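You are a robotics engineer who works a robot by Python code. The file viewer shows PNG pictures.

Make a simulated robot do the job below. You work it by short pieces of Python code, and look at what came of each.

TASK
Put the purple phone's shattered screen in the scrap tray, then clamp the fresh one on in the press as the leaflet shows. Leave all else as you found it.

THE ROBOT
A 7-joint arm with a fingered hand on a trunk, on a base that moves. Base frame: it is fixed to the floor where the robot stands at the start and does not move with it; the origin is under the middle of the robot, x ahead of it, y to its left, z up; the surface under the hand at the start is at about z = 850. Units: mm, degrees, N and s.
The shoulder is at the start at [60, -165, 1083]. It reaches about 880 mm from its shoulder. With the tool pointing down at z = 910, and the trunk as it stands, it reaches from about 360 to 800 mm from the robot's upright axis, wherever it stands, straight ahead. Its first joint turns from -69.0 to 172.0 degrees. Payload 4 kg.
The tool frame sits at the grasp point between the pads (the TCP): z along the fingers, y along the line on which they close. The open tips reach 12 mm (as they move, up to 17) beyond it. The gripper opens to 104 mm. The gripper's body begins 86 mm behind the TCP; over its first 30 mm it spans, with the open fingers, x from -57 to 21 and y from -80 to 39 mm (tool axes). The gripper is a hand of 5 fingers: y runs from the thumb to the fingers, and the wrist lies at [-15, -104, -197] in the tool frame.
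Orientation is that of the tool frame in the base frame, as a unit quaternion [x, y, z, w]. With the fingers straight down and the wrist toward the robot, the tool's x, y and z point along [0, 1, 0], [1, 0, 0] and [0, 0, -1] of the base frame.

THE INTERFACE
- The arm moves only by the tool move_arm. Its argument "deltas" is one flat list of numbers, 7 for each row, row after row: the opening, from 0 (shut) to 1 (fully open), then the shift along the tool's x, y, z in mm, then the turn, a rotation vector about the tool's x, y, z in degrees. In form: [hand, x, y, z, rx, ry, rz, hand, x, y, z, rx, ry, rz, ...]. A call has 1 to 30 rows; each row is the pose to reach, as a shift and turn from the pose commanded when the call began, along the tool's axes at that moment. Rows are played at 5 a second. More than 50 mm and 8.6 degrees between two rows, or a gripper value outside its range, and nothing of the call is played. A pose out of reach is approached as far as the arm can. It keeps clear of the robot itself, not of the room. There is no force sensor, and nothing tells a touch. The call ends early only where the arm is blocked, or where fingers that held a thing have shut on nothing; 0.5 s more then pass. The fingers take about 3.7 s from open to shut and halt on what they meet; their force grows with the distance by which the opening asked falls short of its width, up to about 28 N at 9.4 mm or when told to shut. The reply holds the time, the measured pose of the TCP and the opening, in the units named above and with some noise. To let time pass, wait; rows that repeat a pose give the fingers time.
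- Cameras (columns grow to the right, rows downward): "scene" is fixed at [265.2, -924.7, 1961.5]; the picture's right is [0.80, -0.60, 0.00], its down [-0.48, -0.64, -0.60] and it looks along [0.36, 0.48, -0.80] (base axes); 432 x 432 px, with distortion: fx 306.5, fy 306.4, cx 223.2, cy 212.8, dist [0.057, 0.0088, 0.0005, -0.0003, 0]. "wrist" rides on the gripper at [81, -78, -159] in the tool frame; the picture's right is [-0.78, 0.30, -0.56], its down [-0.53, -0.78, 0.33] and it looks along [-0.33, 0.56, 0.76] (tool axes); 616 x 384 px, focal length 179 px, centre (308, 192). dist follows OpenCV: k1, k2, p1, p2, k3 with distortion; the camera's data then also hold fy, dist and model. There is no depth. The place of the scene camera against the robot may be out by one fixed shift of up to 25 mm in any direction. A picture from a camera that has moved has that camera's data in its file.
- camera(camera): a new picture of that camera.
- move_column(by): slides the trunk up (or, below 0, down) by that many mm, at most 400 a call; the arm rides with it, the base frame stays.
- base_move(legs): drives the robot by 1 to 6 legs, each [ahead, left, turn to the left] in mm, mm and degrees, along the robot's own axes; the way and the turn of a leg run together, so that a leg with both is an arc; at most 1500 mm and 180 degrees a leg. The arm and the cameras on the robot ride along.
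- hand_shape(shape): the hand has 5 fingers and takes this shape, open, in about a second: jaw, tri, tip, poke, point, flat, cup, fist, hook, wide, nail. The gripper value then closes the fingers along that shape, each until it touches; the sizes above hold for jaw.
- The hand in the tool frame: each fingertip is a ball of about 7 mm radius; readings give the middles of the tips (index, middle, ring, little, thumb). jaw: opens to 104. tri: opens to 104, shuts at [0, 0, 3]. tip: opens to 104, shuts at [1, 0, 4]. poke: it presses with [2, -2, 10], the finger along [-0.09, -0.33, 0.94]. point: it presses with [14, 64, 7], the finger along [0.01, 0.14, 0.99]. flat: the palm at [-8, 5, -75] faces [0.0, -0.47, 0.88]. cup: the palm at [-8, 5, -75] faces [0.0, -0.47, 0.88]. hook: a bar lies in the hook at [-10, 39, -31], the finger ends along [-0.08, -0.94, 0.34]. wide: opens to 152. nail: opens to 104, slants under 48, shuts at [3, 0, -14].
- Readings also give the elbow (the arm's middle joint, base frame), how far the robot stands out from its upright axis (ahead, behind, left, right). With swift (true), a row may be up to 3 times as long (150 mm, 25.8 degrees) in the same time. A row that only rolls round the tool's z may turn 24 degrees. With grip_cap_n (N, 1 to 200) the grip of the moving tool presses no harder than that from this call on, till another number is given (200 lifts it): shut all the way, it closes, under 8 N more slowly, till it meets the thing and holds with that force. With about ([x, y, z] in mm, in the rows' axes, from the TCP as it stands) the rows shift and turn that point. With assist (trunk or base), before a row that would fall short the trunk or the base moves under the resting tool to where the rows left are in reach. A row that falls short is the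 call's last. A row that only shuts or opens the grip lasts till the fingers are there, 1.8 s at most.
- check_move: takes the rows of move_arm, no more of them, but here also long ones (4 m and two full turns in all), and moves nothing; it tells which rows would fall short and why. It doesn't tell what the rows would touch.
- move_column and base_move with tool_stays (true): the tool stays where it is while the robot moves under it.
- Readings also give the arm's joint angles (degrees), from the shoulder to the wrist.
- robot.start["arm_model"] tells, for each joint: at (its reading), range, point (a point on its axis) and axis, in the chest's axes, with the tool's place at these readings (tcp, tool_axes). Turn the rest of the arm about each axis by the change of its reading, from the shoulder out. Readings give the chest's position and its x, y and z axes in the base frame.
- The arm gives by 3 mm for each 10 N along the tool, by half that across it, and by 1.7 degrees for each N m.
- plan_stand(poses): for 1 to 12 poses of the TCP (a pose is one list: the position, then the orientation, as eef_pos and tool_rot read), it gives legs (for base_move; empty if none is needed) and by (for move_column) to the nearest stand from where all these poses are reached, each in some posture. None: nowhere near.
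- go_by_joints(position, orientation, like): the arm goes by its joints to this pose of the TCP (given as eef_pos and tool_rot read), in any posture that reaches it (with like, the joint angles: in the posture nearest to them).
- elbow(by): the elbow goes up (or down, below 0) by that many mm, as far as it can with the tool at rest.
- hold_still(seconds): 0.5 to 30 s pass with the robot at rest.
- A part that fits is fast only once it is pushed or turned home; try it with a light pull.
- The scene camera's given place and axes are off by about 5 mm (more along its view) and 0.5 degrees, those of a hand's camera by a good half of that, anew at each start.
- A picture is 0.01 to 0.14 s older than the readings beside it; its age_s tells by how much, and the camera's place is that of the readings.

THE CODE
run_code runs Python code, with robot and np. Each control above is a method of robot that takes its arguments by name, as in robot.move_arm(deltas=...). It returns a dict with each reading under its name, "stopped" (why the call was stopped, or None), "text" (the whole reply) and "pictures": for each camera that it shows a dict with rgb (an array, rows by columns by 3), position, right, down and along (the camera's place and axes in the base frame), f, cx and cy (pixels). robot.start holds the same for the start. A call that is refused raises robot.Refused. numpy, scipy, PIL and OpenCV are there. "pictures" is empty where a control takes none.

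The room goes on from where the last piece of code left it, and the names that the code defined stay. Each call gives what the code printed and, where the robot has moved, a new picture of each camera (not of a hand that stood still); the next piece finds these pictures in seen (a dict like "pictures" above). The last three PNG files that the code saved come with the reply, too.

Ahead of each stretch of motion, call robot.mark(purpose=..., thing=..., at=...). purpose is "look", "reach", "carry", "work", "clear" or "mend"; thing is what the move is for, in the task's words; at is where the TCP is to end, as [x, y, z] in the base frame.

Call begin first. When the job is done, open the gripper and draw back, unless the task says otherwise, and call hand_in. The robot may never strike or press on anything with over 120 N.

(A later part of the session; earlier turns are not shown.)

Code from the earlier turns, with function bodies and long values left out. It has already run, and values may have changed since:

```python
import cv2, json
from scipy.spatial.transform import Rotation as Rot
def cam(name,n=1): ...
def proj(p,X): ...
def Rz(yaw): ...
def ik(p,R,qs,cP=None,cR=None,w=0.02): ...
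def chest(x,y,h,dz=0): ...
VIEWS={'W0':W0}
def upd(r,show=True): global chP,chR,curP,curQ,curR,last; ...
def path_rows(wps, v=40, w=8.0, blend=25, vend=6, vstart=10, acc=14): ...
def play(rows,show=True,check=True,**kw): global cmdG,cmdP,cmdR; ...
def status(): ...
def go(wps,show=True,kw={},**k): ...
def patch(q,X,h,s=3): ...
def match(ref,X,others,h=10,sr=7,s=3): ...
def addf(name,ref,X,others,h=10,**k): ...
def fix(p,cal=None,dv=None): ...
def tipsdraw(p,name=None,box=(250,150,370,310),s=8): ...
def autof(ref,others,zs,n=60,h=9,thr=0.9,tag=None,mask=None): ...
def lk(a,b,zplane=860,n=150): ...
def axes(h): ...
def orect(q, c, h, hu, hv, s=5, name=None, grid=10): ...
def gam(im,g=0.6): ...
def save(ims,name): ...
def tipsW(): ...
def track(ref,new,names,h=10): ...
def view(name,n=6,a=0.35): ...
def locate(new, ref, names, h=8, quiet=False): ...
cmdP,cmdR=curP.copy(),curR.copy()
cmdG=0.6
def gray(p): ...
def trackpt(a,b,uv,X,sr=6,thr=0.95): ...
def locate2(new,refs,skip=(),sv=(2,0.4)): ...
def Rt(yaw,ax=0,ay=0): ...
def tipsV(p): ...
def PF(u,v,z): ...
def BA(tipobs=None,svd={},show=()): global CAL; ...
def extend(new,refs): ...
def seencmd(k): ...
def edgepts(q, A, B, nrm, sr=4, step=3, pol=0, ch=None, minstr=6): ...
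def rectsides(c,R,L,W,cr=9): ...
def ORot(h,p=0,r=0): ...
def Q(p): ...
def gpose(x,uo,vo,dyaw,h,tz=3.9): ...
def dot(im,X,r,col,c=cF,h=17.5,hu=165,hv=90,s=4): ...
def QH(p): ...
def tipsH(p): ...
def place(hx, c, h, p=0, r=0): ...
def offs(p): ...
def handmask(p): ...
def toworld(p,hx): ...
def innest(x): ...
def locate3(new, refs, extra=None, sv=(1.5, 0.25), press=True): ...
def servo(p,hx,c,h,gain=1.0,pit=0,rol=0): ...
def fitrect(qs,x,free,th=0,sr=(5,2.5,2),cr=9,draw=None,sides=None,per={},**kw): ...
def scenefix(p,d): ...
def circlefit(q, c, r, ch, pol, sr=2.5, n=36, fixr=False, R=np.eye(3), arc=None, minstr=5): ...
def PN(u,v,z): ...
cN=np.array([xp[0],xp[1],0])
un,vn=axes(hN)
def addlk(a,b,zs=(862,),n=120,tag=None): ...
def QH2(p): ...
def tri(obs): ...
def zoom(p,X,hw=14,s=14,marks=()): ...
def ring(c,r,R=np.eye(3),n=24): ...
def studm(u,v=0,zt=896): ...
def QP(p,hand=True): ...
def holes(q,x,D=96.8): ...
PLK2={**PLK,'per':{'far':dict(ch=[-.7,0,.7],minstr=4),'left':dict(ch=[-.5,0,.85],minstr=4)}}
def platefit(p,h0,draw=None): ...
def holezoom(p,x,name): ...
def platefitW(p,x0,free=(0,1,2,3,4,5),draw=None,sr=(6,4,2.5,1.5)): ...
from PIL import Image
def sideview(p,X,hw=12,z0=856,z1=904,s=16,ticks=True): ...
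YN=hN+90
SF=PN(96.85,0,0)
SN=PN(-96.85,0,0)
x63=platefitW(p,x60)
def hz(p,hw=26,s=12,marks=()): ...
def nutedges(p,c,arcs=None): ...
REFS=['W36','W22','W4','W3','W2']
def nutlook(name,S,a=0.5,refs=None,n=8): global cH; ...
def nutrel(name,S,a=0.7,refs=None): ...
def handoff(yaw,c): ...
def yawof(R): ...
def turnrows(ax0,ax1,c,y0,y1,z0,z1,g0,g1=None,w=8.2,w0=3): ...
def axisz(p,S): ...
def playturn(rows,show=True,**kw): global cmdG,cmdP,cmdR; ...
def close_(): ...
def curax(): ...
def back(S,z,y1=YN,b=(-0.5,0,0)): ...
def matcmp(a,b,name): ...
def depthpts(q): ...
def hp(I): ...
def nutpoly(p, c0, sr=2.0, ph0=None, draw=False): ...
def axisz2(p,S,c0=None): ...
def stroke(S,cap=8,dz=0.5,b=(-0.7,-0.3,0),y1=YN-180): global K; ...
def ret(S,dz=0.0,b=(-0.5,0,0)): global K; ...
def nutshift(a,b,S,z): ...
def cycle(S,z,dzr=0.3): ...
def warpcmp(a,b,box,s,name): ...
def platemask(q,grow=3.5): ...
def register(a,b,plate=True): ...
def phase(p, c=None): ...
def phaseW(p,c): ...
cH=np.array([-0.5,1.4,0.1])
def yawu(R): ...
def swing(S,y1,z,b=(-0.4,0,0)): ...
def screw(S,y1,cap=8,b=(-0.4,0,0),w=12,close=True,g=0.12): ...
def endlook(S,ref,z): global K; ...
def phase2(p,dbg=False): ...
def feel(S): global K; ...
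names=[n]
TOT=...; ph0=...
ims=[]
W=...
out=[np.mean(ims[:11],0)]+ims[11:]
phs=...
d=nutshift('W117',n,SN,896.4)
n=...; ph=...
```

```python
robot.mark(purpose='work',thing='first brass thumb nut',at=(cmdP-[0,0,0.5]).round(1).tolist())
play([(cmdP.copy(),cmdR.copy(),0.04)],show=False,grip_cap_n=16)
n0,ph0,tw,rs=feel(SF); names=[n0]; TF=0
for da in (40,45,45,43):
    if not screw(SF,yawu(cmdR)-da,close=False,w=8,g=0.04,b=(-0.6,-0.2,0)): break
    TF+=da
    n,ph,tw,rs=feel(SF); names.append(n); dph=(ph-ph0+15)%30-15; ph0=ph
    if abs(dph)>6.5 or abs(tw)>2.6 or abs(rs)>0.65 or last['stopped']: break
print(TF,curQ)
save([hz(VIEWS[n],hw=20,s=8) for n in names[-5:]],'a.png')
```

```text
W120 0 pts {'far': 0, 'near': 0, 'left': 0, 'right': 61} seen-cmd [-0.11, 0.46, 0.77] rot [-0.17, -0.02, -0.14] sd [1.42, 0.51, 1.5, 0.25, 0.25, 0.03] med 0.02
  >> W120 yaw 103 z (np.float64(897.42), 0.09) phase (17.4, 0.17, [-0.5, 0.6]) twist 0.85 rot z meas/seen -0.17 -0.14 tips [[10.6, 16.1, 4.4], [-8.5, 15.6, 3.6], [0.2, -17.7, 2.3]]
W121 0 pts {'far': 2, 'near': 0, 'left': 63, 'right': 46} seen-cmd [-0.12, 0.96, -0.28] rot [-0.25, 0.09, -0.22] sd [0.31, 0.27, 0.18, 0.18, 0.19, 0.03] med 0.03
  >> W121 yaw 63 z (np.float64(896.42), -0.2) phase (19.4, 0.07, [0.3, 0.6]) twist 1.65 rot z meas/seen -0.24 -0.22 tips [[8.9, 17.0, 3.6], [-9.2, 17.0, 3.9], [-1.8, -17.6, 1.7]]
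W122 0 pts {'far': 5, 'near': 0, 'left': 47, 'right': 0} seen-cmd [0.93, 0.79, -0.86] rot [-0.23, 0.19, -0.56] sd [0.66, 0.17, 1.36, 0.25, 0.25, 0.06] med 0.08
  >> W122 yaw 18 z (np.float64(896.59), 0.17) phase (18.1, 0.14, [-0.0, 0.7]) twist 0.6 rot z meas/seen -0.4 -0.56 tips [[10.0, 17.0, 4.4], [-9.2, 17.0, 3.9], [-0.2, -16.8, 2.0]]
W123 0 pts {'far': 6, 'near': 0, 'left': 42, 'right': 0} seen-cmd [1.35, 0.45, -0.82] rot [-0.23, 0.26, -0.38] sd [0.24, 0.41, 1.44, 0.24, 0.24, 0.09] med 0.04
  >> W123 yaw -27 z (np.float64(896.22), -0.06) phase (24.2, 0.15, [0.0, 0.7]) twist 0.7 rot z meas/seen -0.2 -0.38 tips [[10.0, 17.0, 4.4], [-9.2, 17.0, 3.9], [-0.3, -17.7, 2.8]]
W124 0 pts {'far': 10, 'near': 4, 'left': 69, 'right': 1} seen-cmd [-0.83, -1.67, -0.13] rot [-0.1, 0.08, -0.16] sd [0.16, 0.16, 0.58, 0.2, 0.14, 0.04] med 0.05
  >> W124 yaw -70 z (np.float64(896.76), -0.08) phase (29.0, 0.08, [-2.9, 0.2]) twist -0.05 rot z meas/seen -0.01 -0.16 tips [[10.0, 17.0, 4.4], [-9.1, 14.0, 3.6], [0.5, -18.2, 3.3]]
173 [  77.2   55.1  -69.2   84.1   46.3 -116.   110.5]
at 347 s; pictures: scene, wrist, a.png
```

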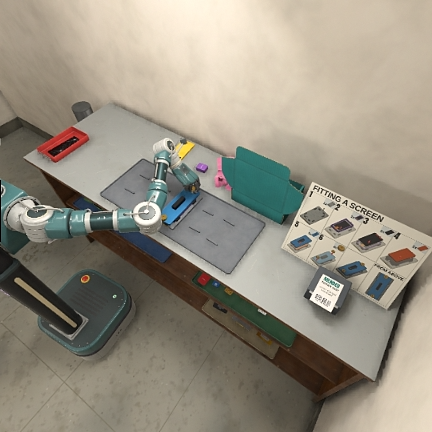

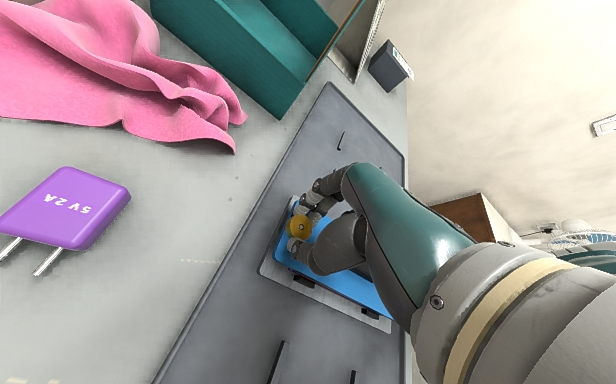

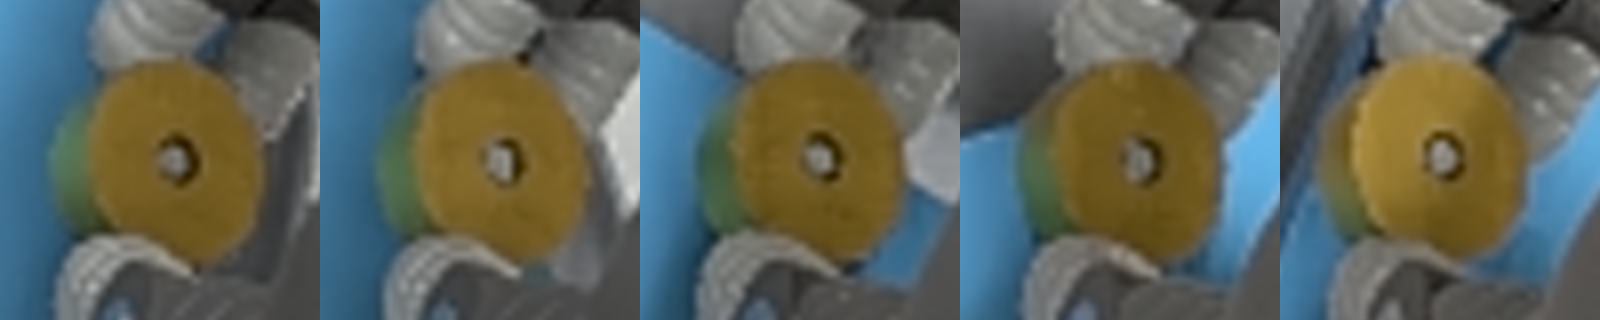

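```python
swing(SF,yawu(cmdR)+163,897.5,b=(-0.6,-0.3,0))
play([(cmdP.copy(),cmdR.copy(),0.04)],show=False,grip_cap_n=17)
n0,ph0,tw,rs=feel(SF); names=[n0]
for da in (20,18,14,14,14,14):
    if not screw(SF,yawu(cmdR)-da,close=False,w=6,g=0.04,b=(-0.6,-0.4,0)): break
    TF+=da
    n,ph,tw,rs=feel(SF); names.append(n); dph=(ph-ph0+9)%30-9; ph0=ph
    rz=Rot.from_matrix(cmdR.T@curR).as_rotvec(degrees=True)[2]
    if dph>8 or abs(tw)>4 or abs(rs-rz)>0.6 or abs(rs)>1.0 or last['stopped']: break
print(TF,curQ)
save([hz(VIEWS[n],hw=20,s=8) for n in names[-5:]],'a.png')
```

```text
W125 0 pts {'far': 0, 'near': 0, 'left': 28, 'right': 55} seen-cmd [0.41, -0.22, 0.04] rot [-0.19, -0.06, -0.17] sd [1.42, 0.51, 0.34, 0.24, 0.12, 0.03] med 0.11
  >> W125 yaw 93 z (np.float64(896.66), -0.15) phase (13.7, 0.06, [-0.7, 1.2]) twist -0.2 rot z meas/seen -0.17 -0.17 tips [[8.4, 18.2, 3.9], [-9.2, 18.6, 3.4], [-0.2, -17.3, 3.7]]
W126 0 pts {'far': 1, 'near': 0, 'left': 67, 'right': 47} seen-cmd [-0.34, -0.09, 0.47] rot [-0.18, -0.04, -0.23] sd [0.39, 0.27, 0.21, 0.21, 0.16, 0.03] med 0.34
  >> W126 yaw 73 z (np.float64(896.65), -0.01) phase (9.0, 0.17, [-0.3, 1.7]) twist 6.1 rot z meas/seen -0.17 -0.23 tips [[8.4, 18.2, 3.9], [-7.2, 17.4, 4.1], [-5.5, -16.0, 1.7]]
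193 [ 73.   70.  -63.5  71.  109.6 -73.9 -51.8]
at 354 s; pictures: scene, wrist, a.png
```

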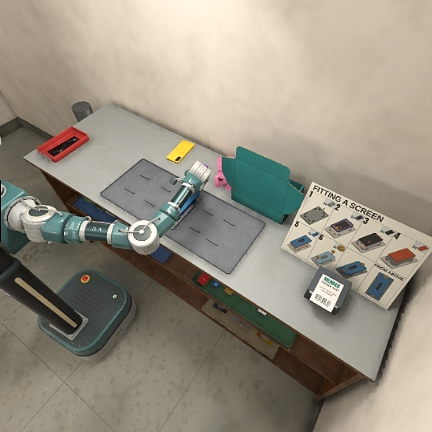

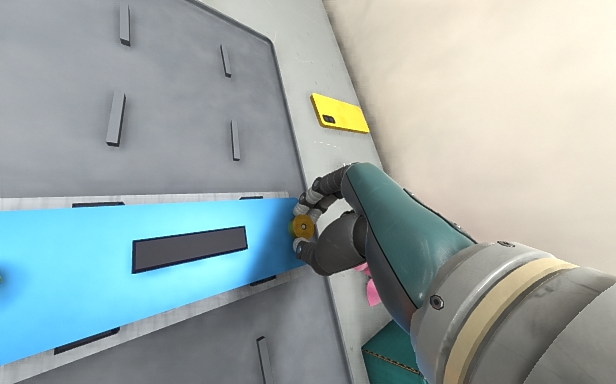

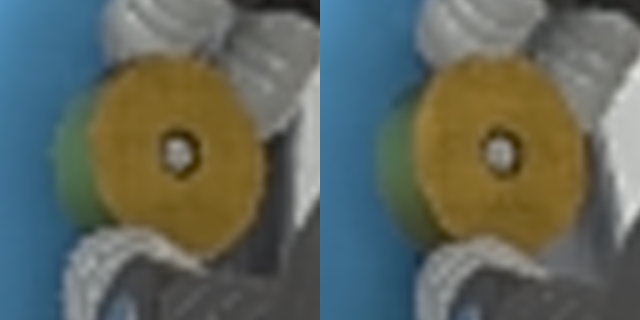

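```python
names=[n]
for da in (11,11,11):
    if not screw(SF,yawu(cmdR)-da,close=False,w=3.5,g=0.04,b=(-0.6,-0.4,0)): break
    TF+=da
    n,ph,tw,rs=feel(SF); names.append(n); dph=(ph-ph0+9)%30-9; ph0=ph
    rz=Rot.from_matrix(cmdR.T@curR).as_rotvec(degrees=True)[2]
    if dph>6.5 or abs(tw)>8.5 or abs(rs-rz)>0.6 or abs(rs)>1.1 or last['stopped']: break
print(TF,curQ)
save([hz(VIEWS[n],hw=22,s=10) for n in names[-4:]],'a.png')
```

```text
W127 0 pts {'far': 2, 'near': 0, 'left': 64, 'right': 45} seen-cmd [-1.07, 0.49, 0.42] rot [-0.08, 0.24, -0.92] sd [0.32, 0.27, 0.18, 0.18, 0.19, 0.03] med 0.04
  >> W127 yaw 62 z (np.float64(896.43), 0.08) phase (20.4, 0.13, [0.5, 1.0]) twist -1.8 rot z meas/seen -0.88 -0.92 tips [[9.4, 16.3, 4.3], [-10.4, 17.8, 4.1], [1.3, -16.8, 3.5]]
204 [ 72.1  72.8 -64.   76.8 105.4 -67.7 -38.9]
at 355 s; pictures: scene, wrist, a.png
```

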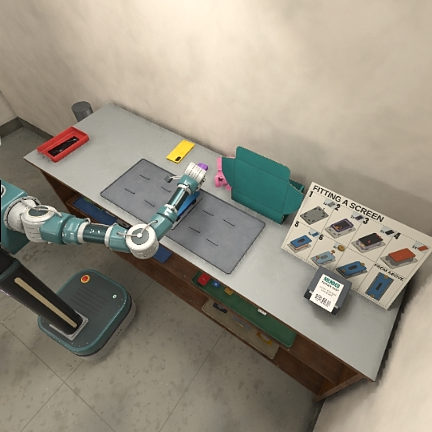

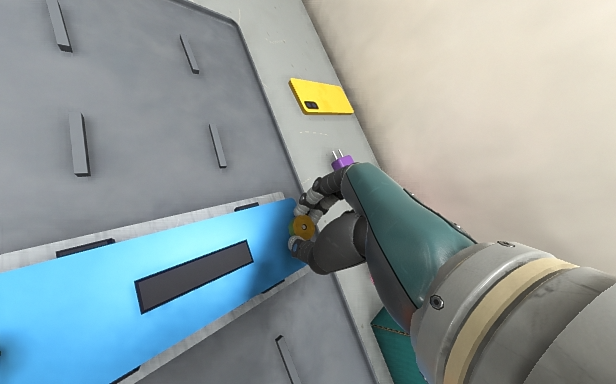

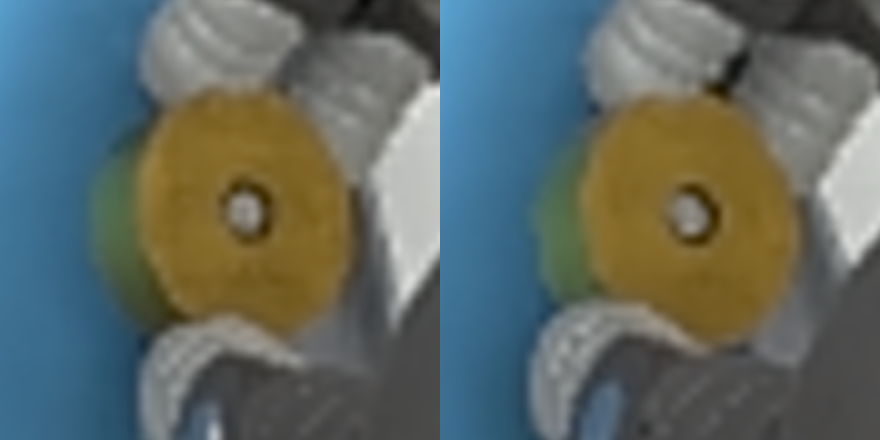

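```python
n1=n
go([(cmdP+[0,0,2.5],cmdR.copy(),cmdG)],v=1.3,vstart=1.3,vend=1.3)
n,ph,tw,rs=feel(SF); register(n1,n,False); d=nutshift(n1,n,SF,896.4); print('nut moved under the pull',d)
if d[0]<0.7:
    tgt=PN(60,-50,1000)
    robot.mark(purpose='clear',thing='screen press',at=tgt.round(1).tolist())
    play([(cmdP.copy(),cmdR.copy(),0.36)],show=False)
    go([(cmdP+[0,0,45],cmdR.copy(),0.48),(tgt,Rz(75),0.65)],v=26,blend=15,vstart=7,acc=8,vend=5)
    p=view('Wend',n=10,a=0.6); locate3('Wend',REFS); x=platefitW(p,x63)
    Image.fromarray(p['rgb']).resize((1540,960),Image.LANCZOS).save('a.png')
    sc=cam('scene',12); s0=robot.start['pictures']['scene']['rgb']
    save([cv2.resize(I[110:340,10:432],None,fx=2.2,fy=2.2,interpolation=cv2.INTER_CUBIC) for I in (s0,sc['rgb'])],'b.png')
```

```text
t 355.2 cmd [716.2 -97.  899.9] meas [715.2 -96.  897.7] err [-1.   1.  -2.2] rot err(tool) [0.17, 0.19, -0.66] grip 19.7
  tips [[9.4, 16.3, 4.3], [-10.4, 17.8, 4.1], [-25.0, -3.6, -65.3], [-36.9, -4.1, -71.2], [1.3, -16.8, 3.5]] 
  q [ 72.2  72.8 -64.   77.1 105.  -67.7 -38.6] elbow [386.8, -317.1, 1057.1] ["joints allow a turn about the tool's z of: [210.0, -70.0]"]
W128 0 pts {'far': 2, 'near': 0, 'left': 64, 'right': 45} seen-cmd [-1.16, 0.4, -1.73] rot [0.06, 0.07, -0.77] sd [0.31, 0.27, 0.18, 0.18, 0.19, 0.03] med 0.03
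  >> W128 yaw 62 z (np.float64(896.34), -0.01) phase (19.9, 0.15, [0.3, 0.2]) twist -1.8 rot z meas/seen -0.66 -0.77 tips [[9.4, 16.3, 4.3], [-10.4, 17.8, 4.1], [1.3, -16.8, 3.5]]
W128 vs W127 n 9371 rms 0.0142 E-cmd [-1.01, 0.52, -1.81] rot [0.15, -0.0, -0.76] 
nut moved under the pull [-0.14, -0.13]
t 358.7 cmd [ 698.3 -154.3 1000. ] meas [ 696.9 -154.3  999.6] err [-1.4  0.  -0.4] rot err(tool) [-0.34, 0.04, -0.05] grip 67.5
  tips [[9.5, 41.3, 3.7], [-8.8, 40.1, 4.1], [-25.0, -7.3, -55.2], [-35.9, -7.9, -61.8], [-0.6, -41.4, 2.3]] 
  q [ 84.4  72.9 -60.1  66.9 109.6 -90.5 -53.3] elbow [388.1, -317.9, 1086.0] ["joints allow a turn about the tool's z of: [200.0, -40.0]"]
Wend 4 pts {'far': 3, 'near': 3, 'left': 69, 'right': 69} seen-cmd [-0.52, 0.17, -0.07] rot [-0.33, 0.04, -0.11] sd [0.38, 0.42, 0.36, 0.16, 0.14, 0.04] med 0.37
fit [626.7, -126.62, 882.76, 18.88, 0.66, -0.83, 214.58, 76.45] n/med [(30, -0.01, 0.18), (28, 0.0, 0.14), (136, 0.0, 0.17), (136, 0.0, 0.16)]
in nest frame u,v,z [1.16, -0.73, 882.76] dheading,pitch,roll [0.1, 0.66, -0.83]
at 359 s; pictures: scene, wrist, a.png, b.png
```

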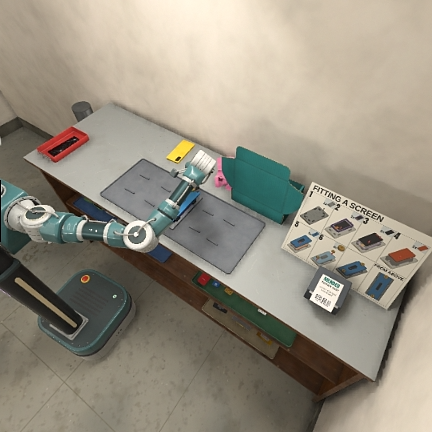

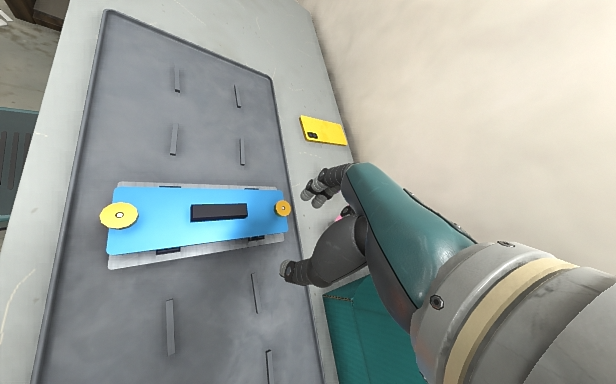

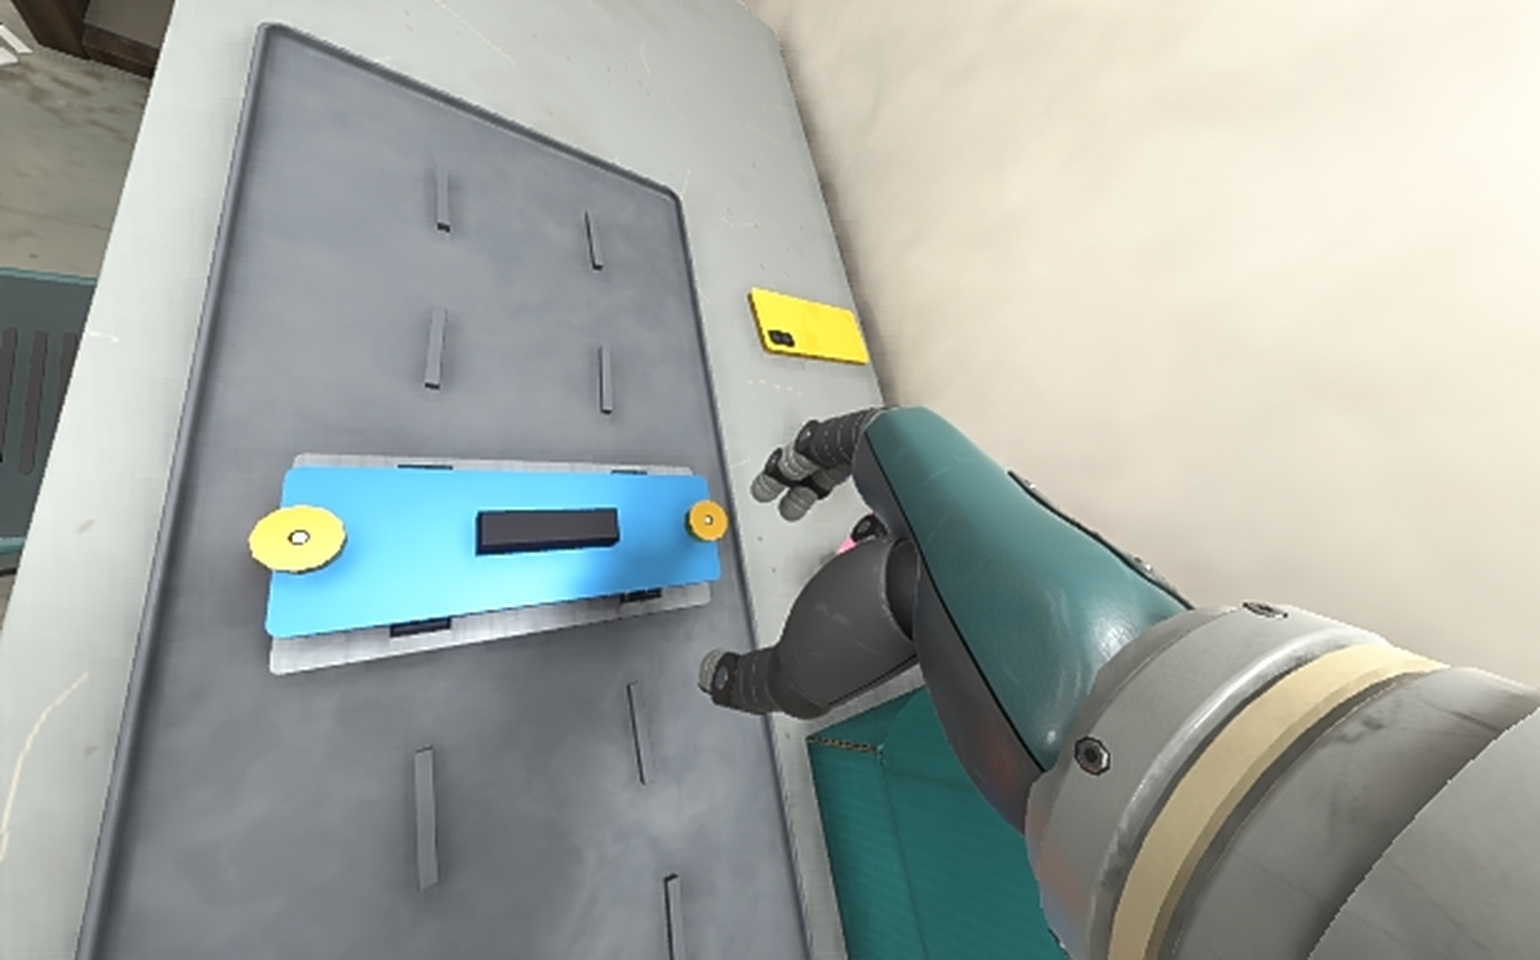

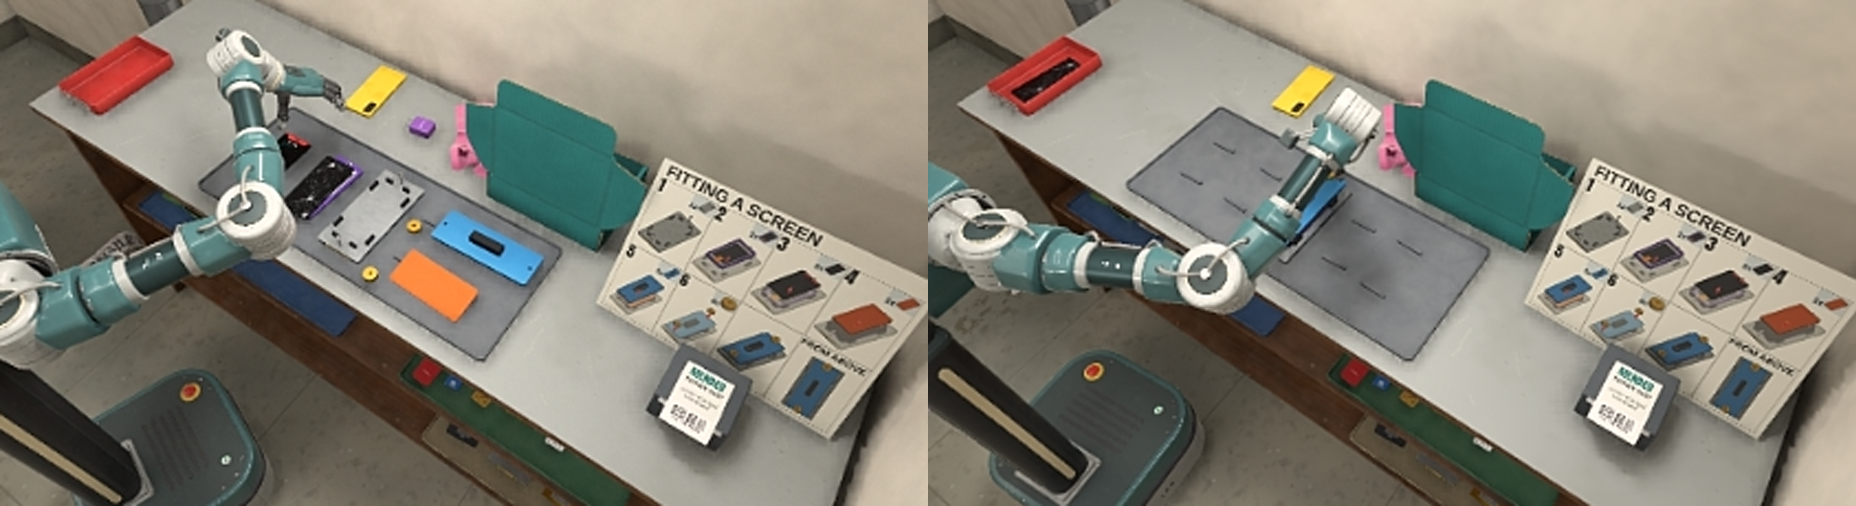

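```python
x=fitrect([Q(VIEWS[n]) for n in ('W126','W127','W128','Wend')],x63,[0,1,2,3,4,5],sr=(3,2,1.5),**PLK2); innest(x)
def stackview(n,side):
    p=VIEWS[n]; q=fix(p); U,Z=np.meshgrid(np.arange(-115,115,0.15),np.arange(892,850,-0.15))
    W=cN+side*38.2*vn+U[...,None]*un+Z[...,None]*np.array([0,0,1.]); uv=proj(q,W).astype(np.float32)
    return np.clip(255*(np.clip(cv2.remap(p['flt'].astype(np.float32),uv[...,0],uv[...,1],cv2.INTER_CUBIC),0,255)/255)**0.7,0,255).astype(np.uint8)
Image.fromarray(np.vstack([stackview('W62',-1),stackview('W97',1),stackview('W109',1),stackview('W123',1)])).save('a.png')
save([zoom(VIEWS['Wend'],S+[0,0,896.4],hw,s) for S,hw,s in ((SN,24,12),(SF,12,24))],'b.png')
print(last['text'])
```

```text
fit [626.48, -126.66, 882.74, 18.71, 0.01, -0.35, 214.58, 76.45] n/med [(2, -0.54, 0.54), 0, (127, -0.01, 0.11), (102, -0.0, 0.01), (3, -0.54, 0.54), 0, (123, -0.11, 0.18), (75, -0.01, 0.14), (6, -0.43, 0.43), 0, (123, -0.0, 0.18), (74, -0.01, 0.14), (30, 0.1, 0.2), (28, 0.03, 0.11), (136, 0.07, 0.21), (136, 0.0, 0.16)]
in nest frame u,v,z [0.94, -0.7, 882.74] dheading,pitch,roll [-0.07, 0.01, -0.35]
time: 358.7
eef_pos: [696.9, -154.3, 999.6]
tool_rot: [0.13, 0.991, 0.003, 0.0]
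grip_width: 67.5
shape: tri
fingertips: [[9.5, 41.3, 3.7], [-8.8, 40.1, 4.1], [-25.0, -7.3, -55.2], [-35.9, -7.9, -61.8], [-0.6, -41.4, 2.3]]
joint angles: [84.4, 72.9, -60.1, 66.9, 109.6, -90.5, -53.3]
elbow: [388.1, -317.9, 1086.0]
joints allow a turn about the tool's z of: [200.0, -40.0]
trunk travel left (down, up): [-581.0, 329.0]
robot x, y, heading: [26.9, 54.8, 24.0]
stands out: [589.0, 240.0, 240.0, 609.0]
chest position: [31.1, 49.7, 1087.1]
chest axes: [[0.9129, 0.4082, -0.002], [-0.4082, 0.9129, 0.0042], [0.0035, -0.0031, 1.0]]
at 359 s; pictures: a.png, b.png
```

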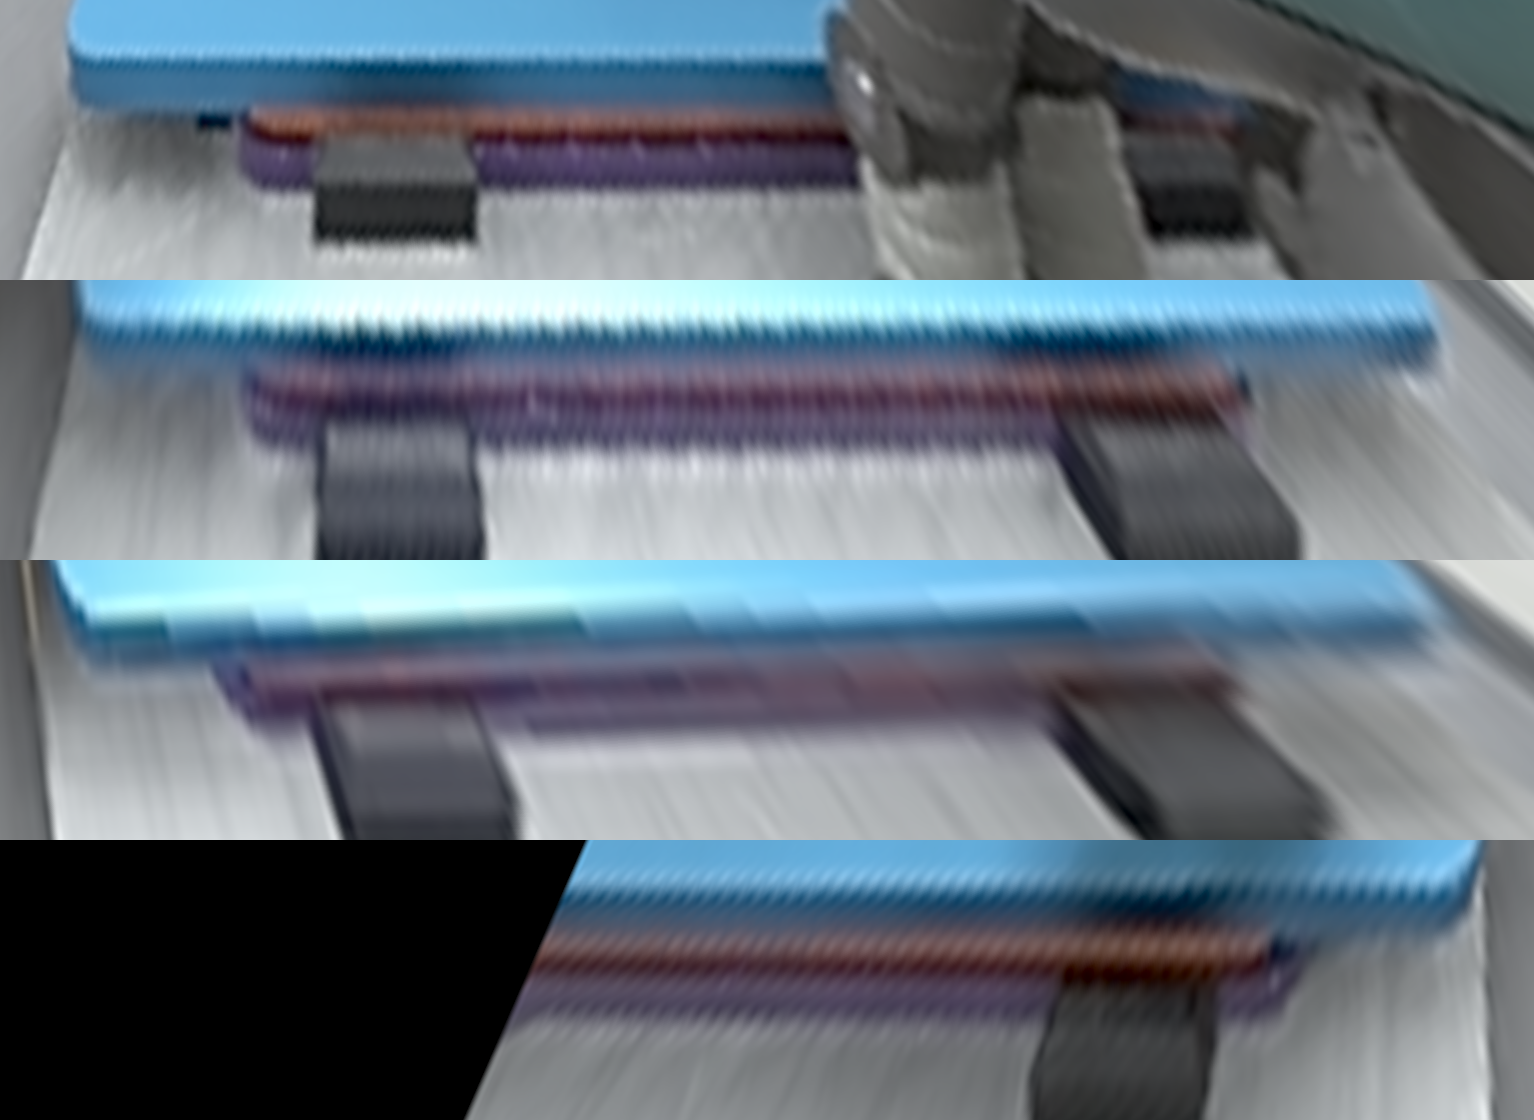

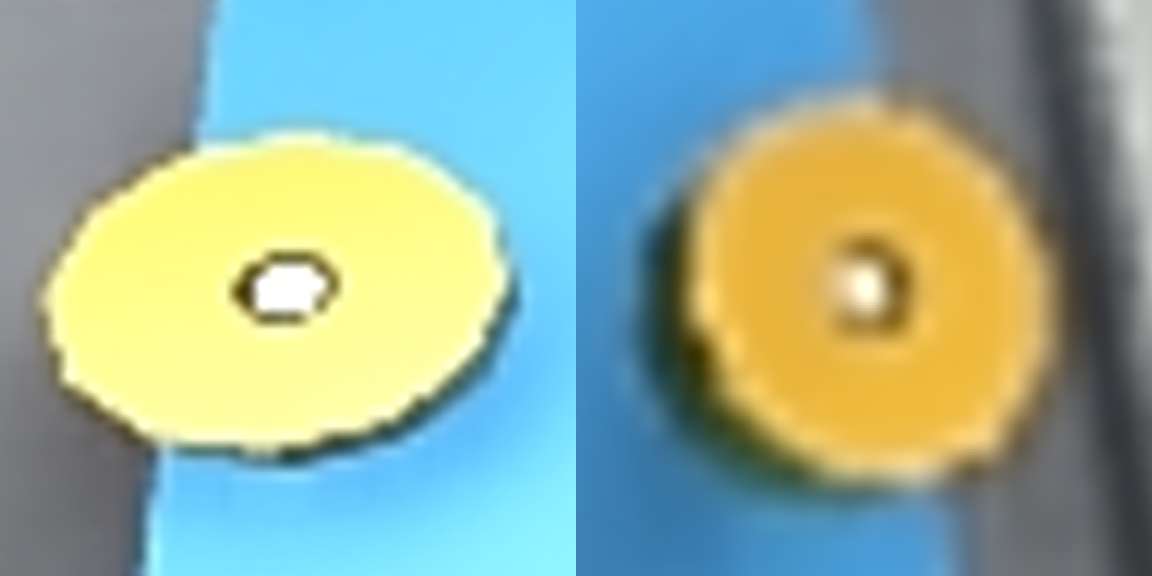

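Request:
hand_in()

```text
Handed in.
```

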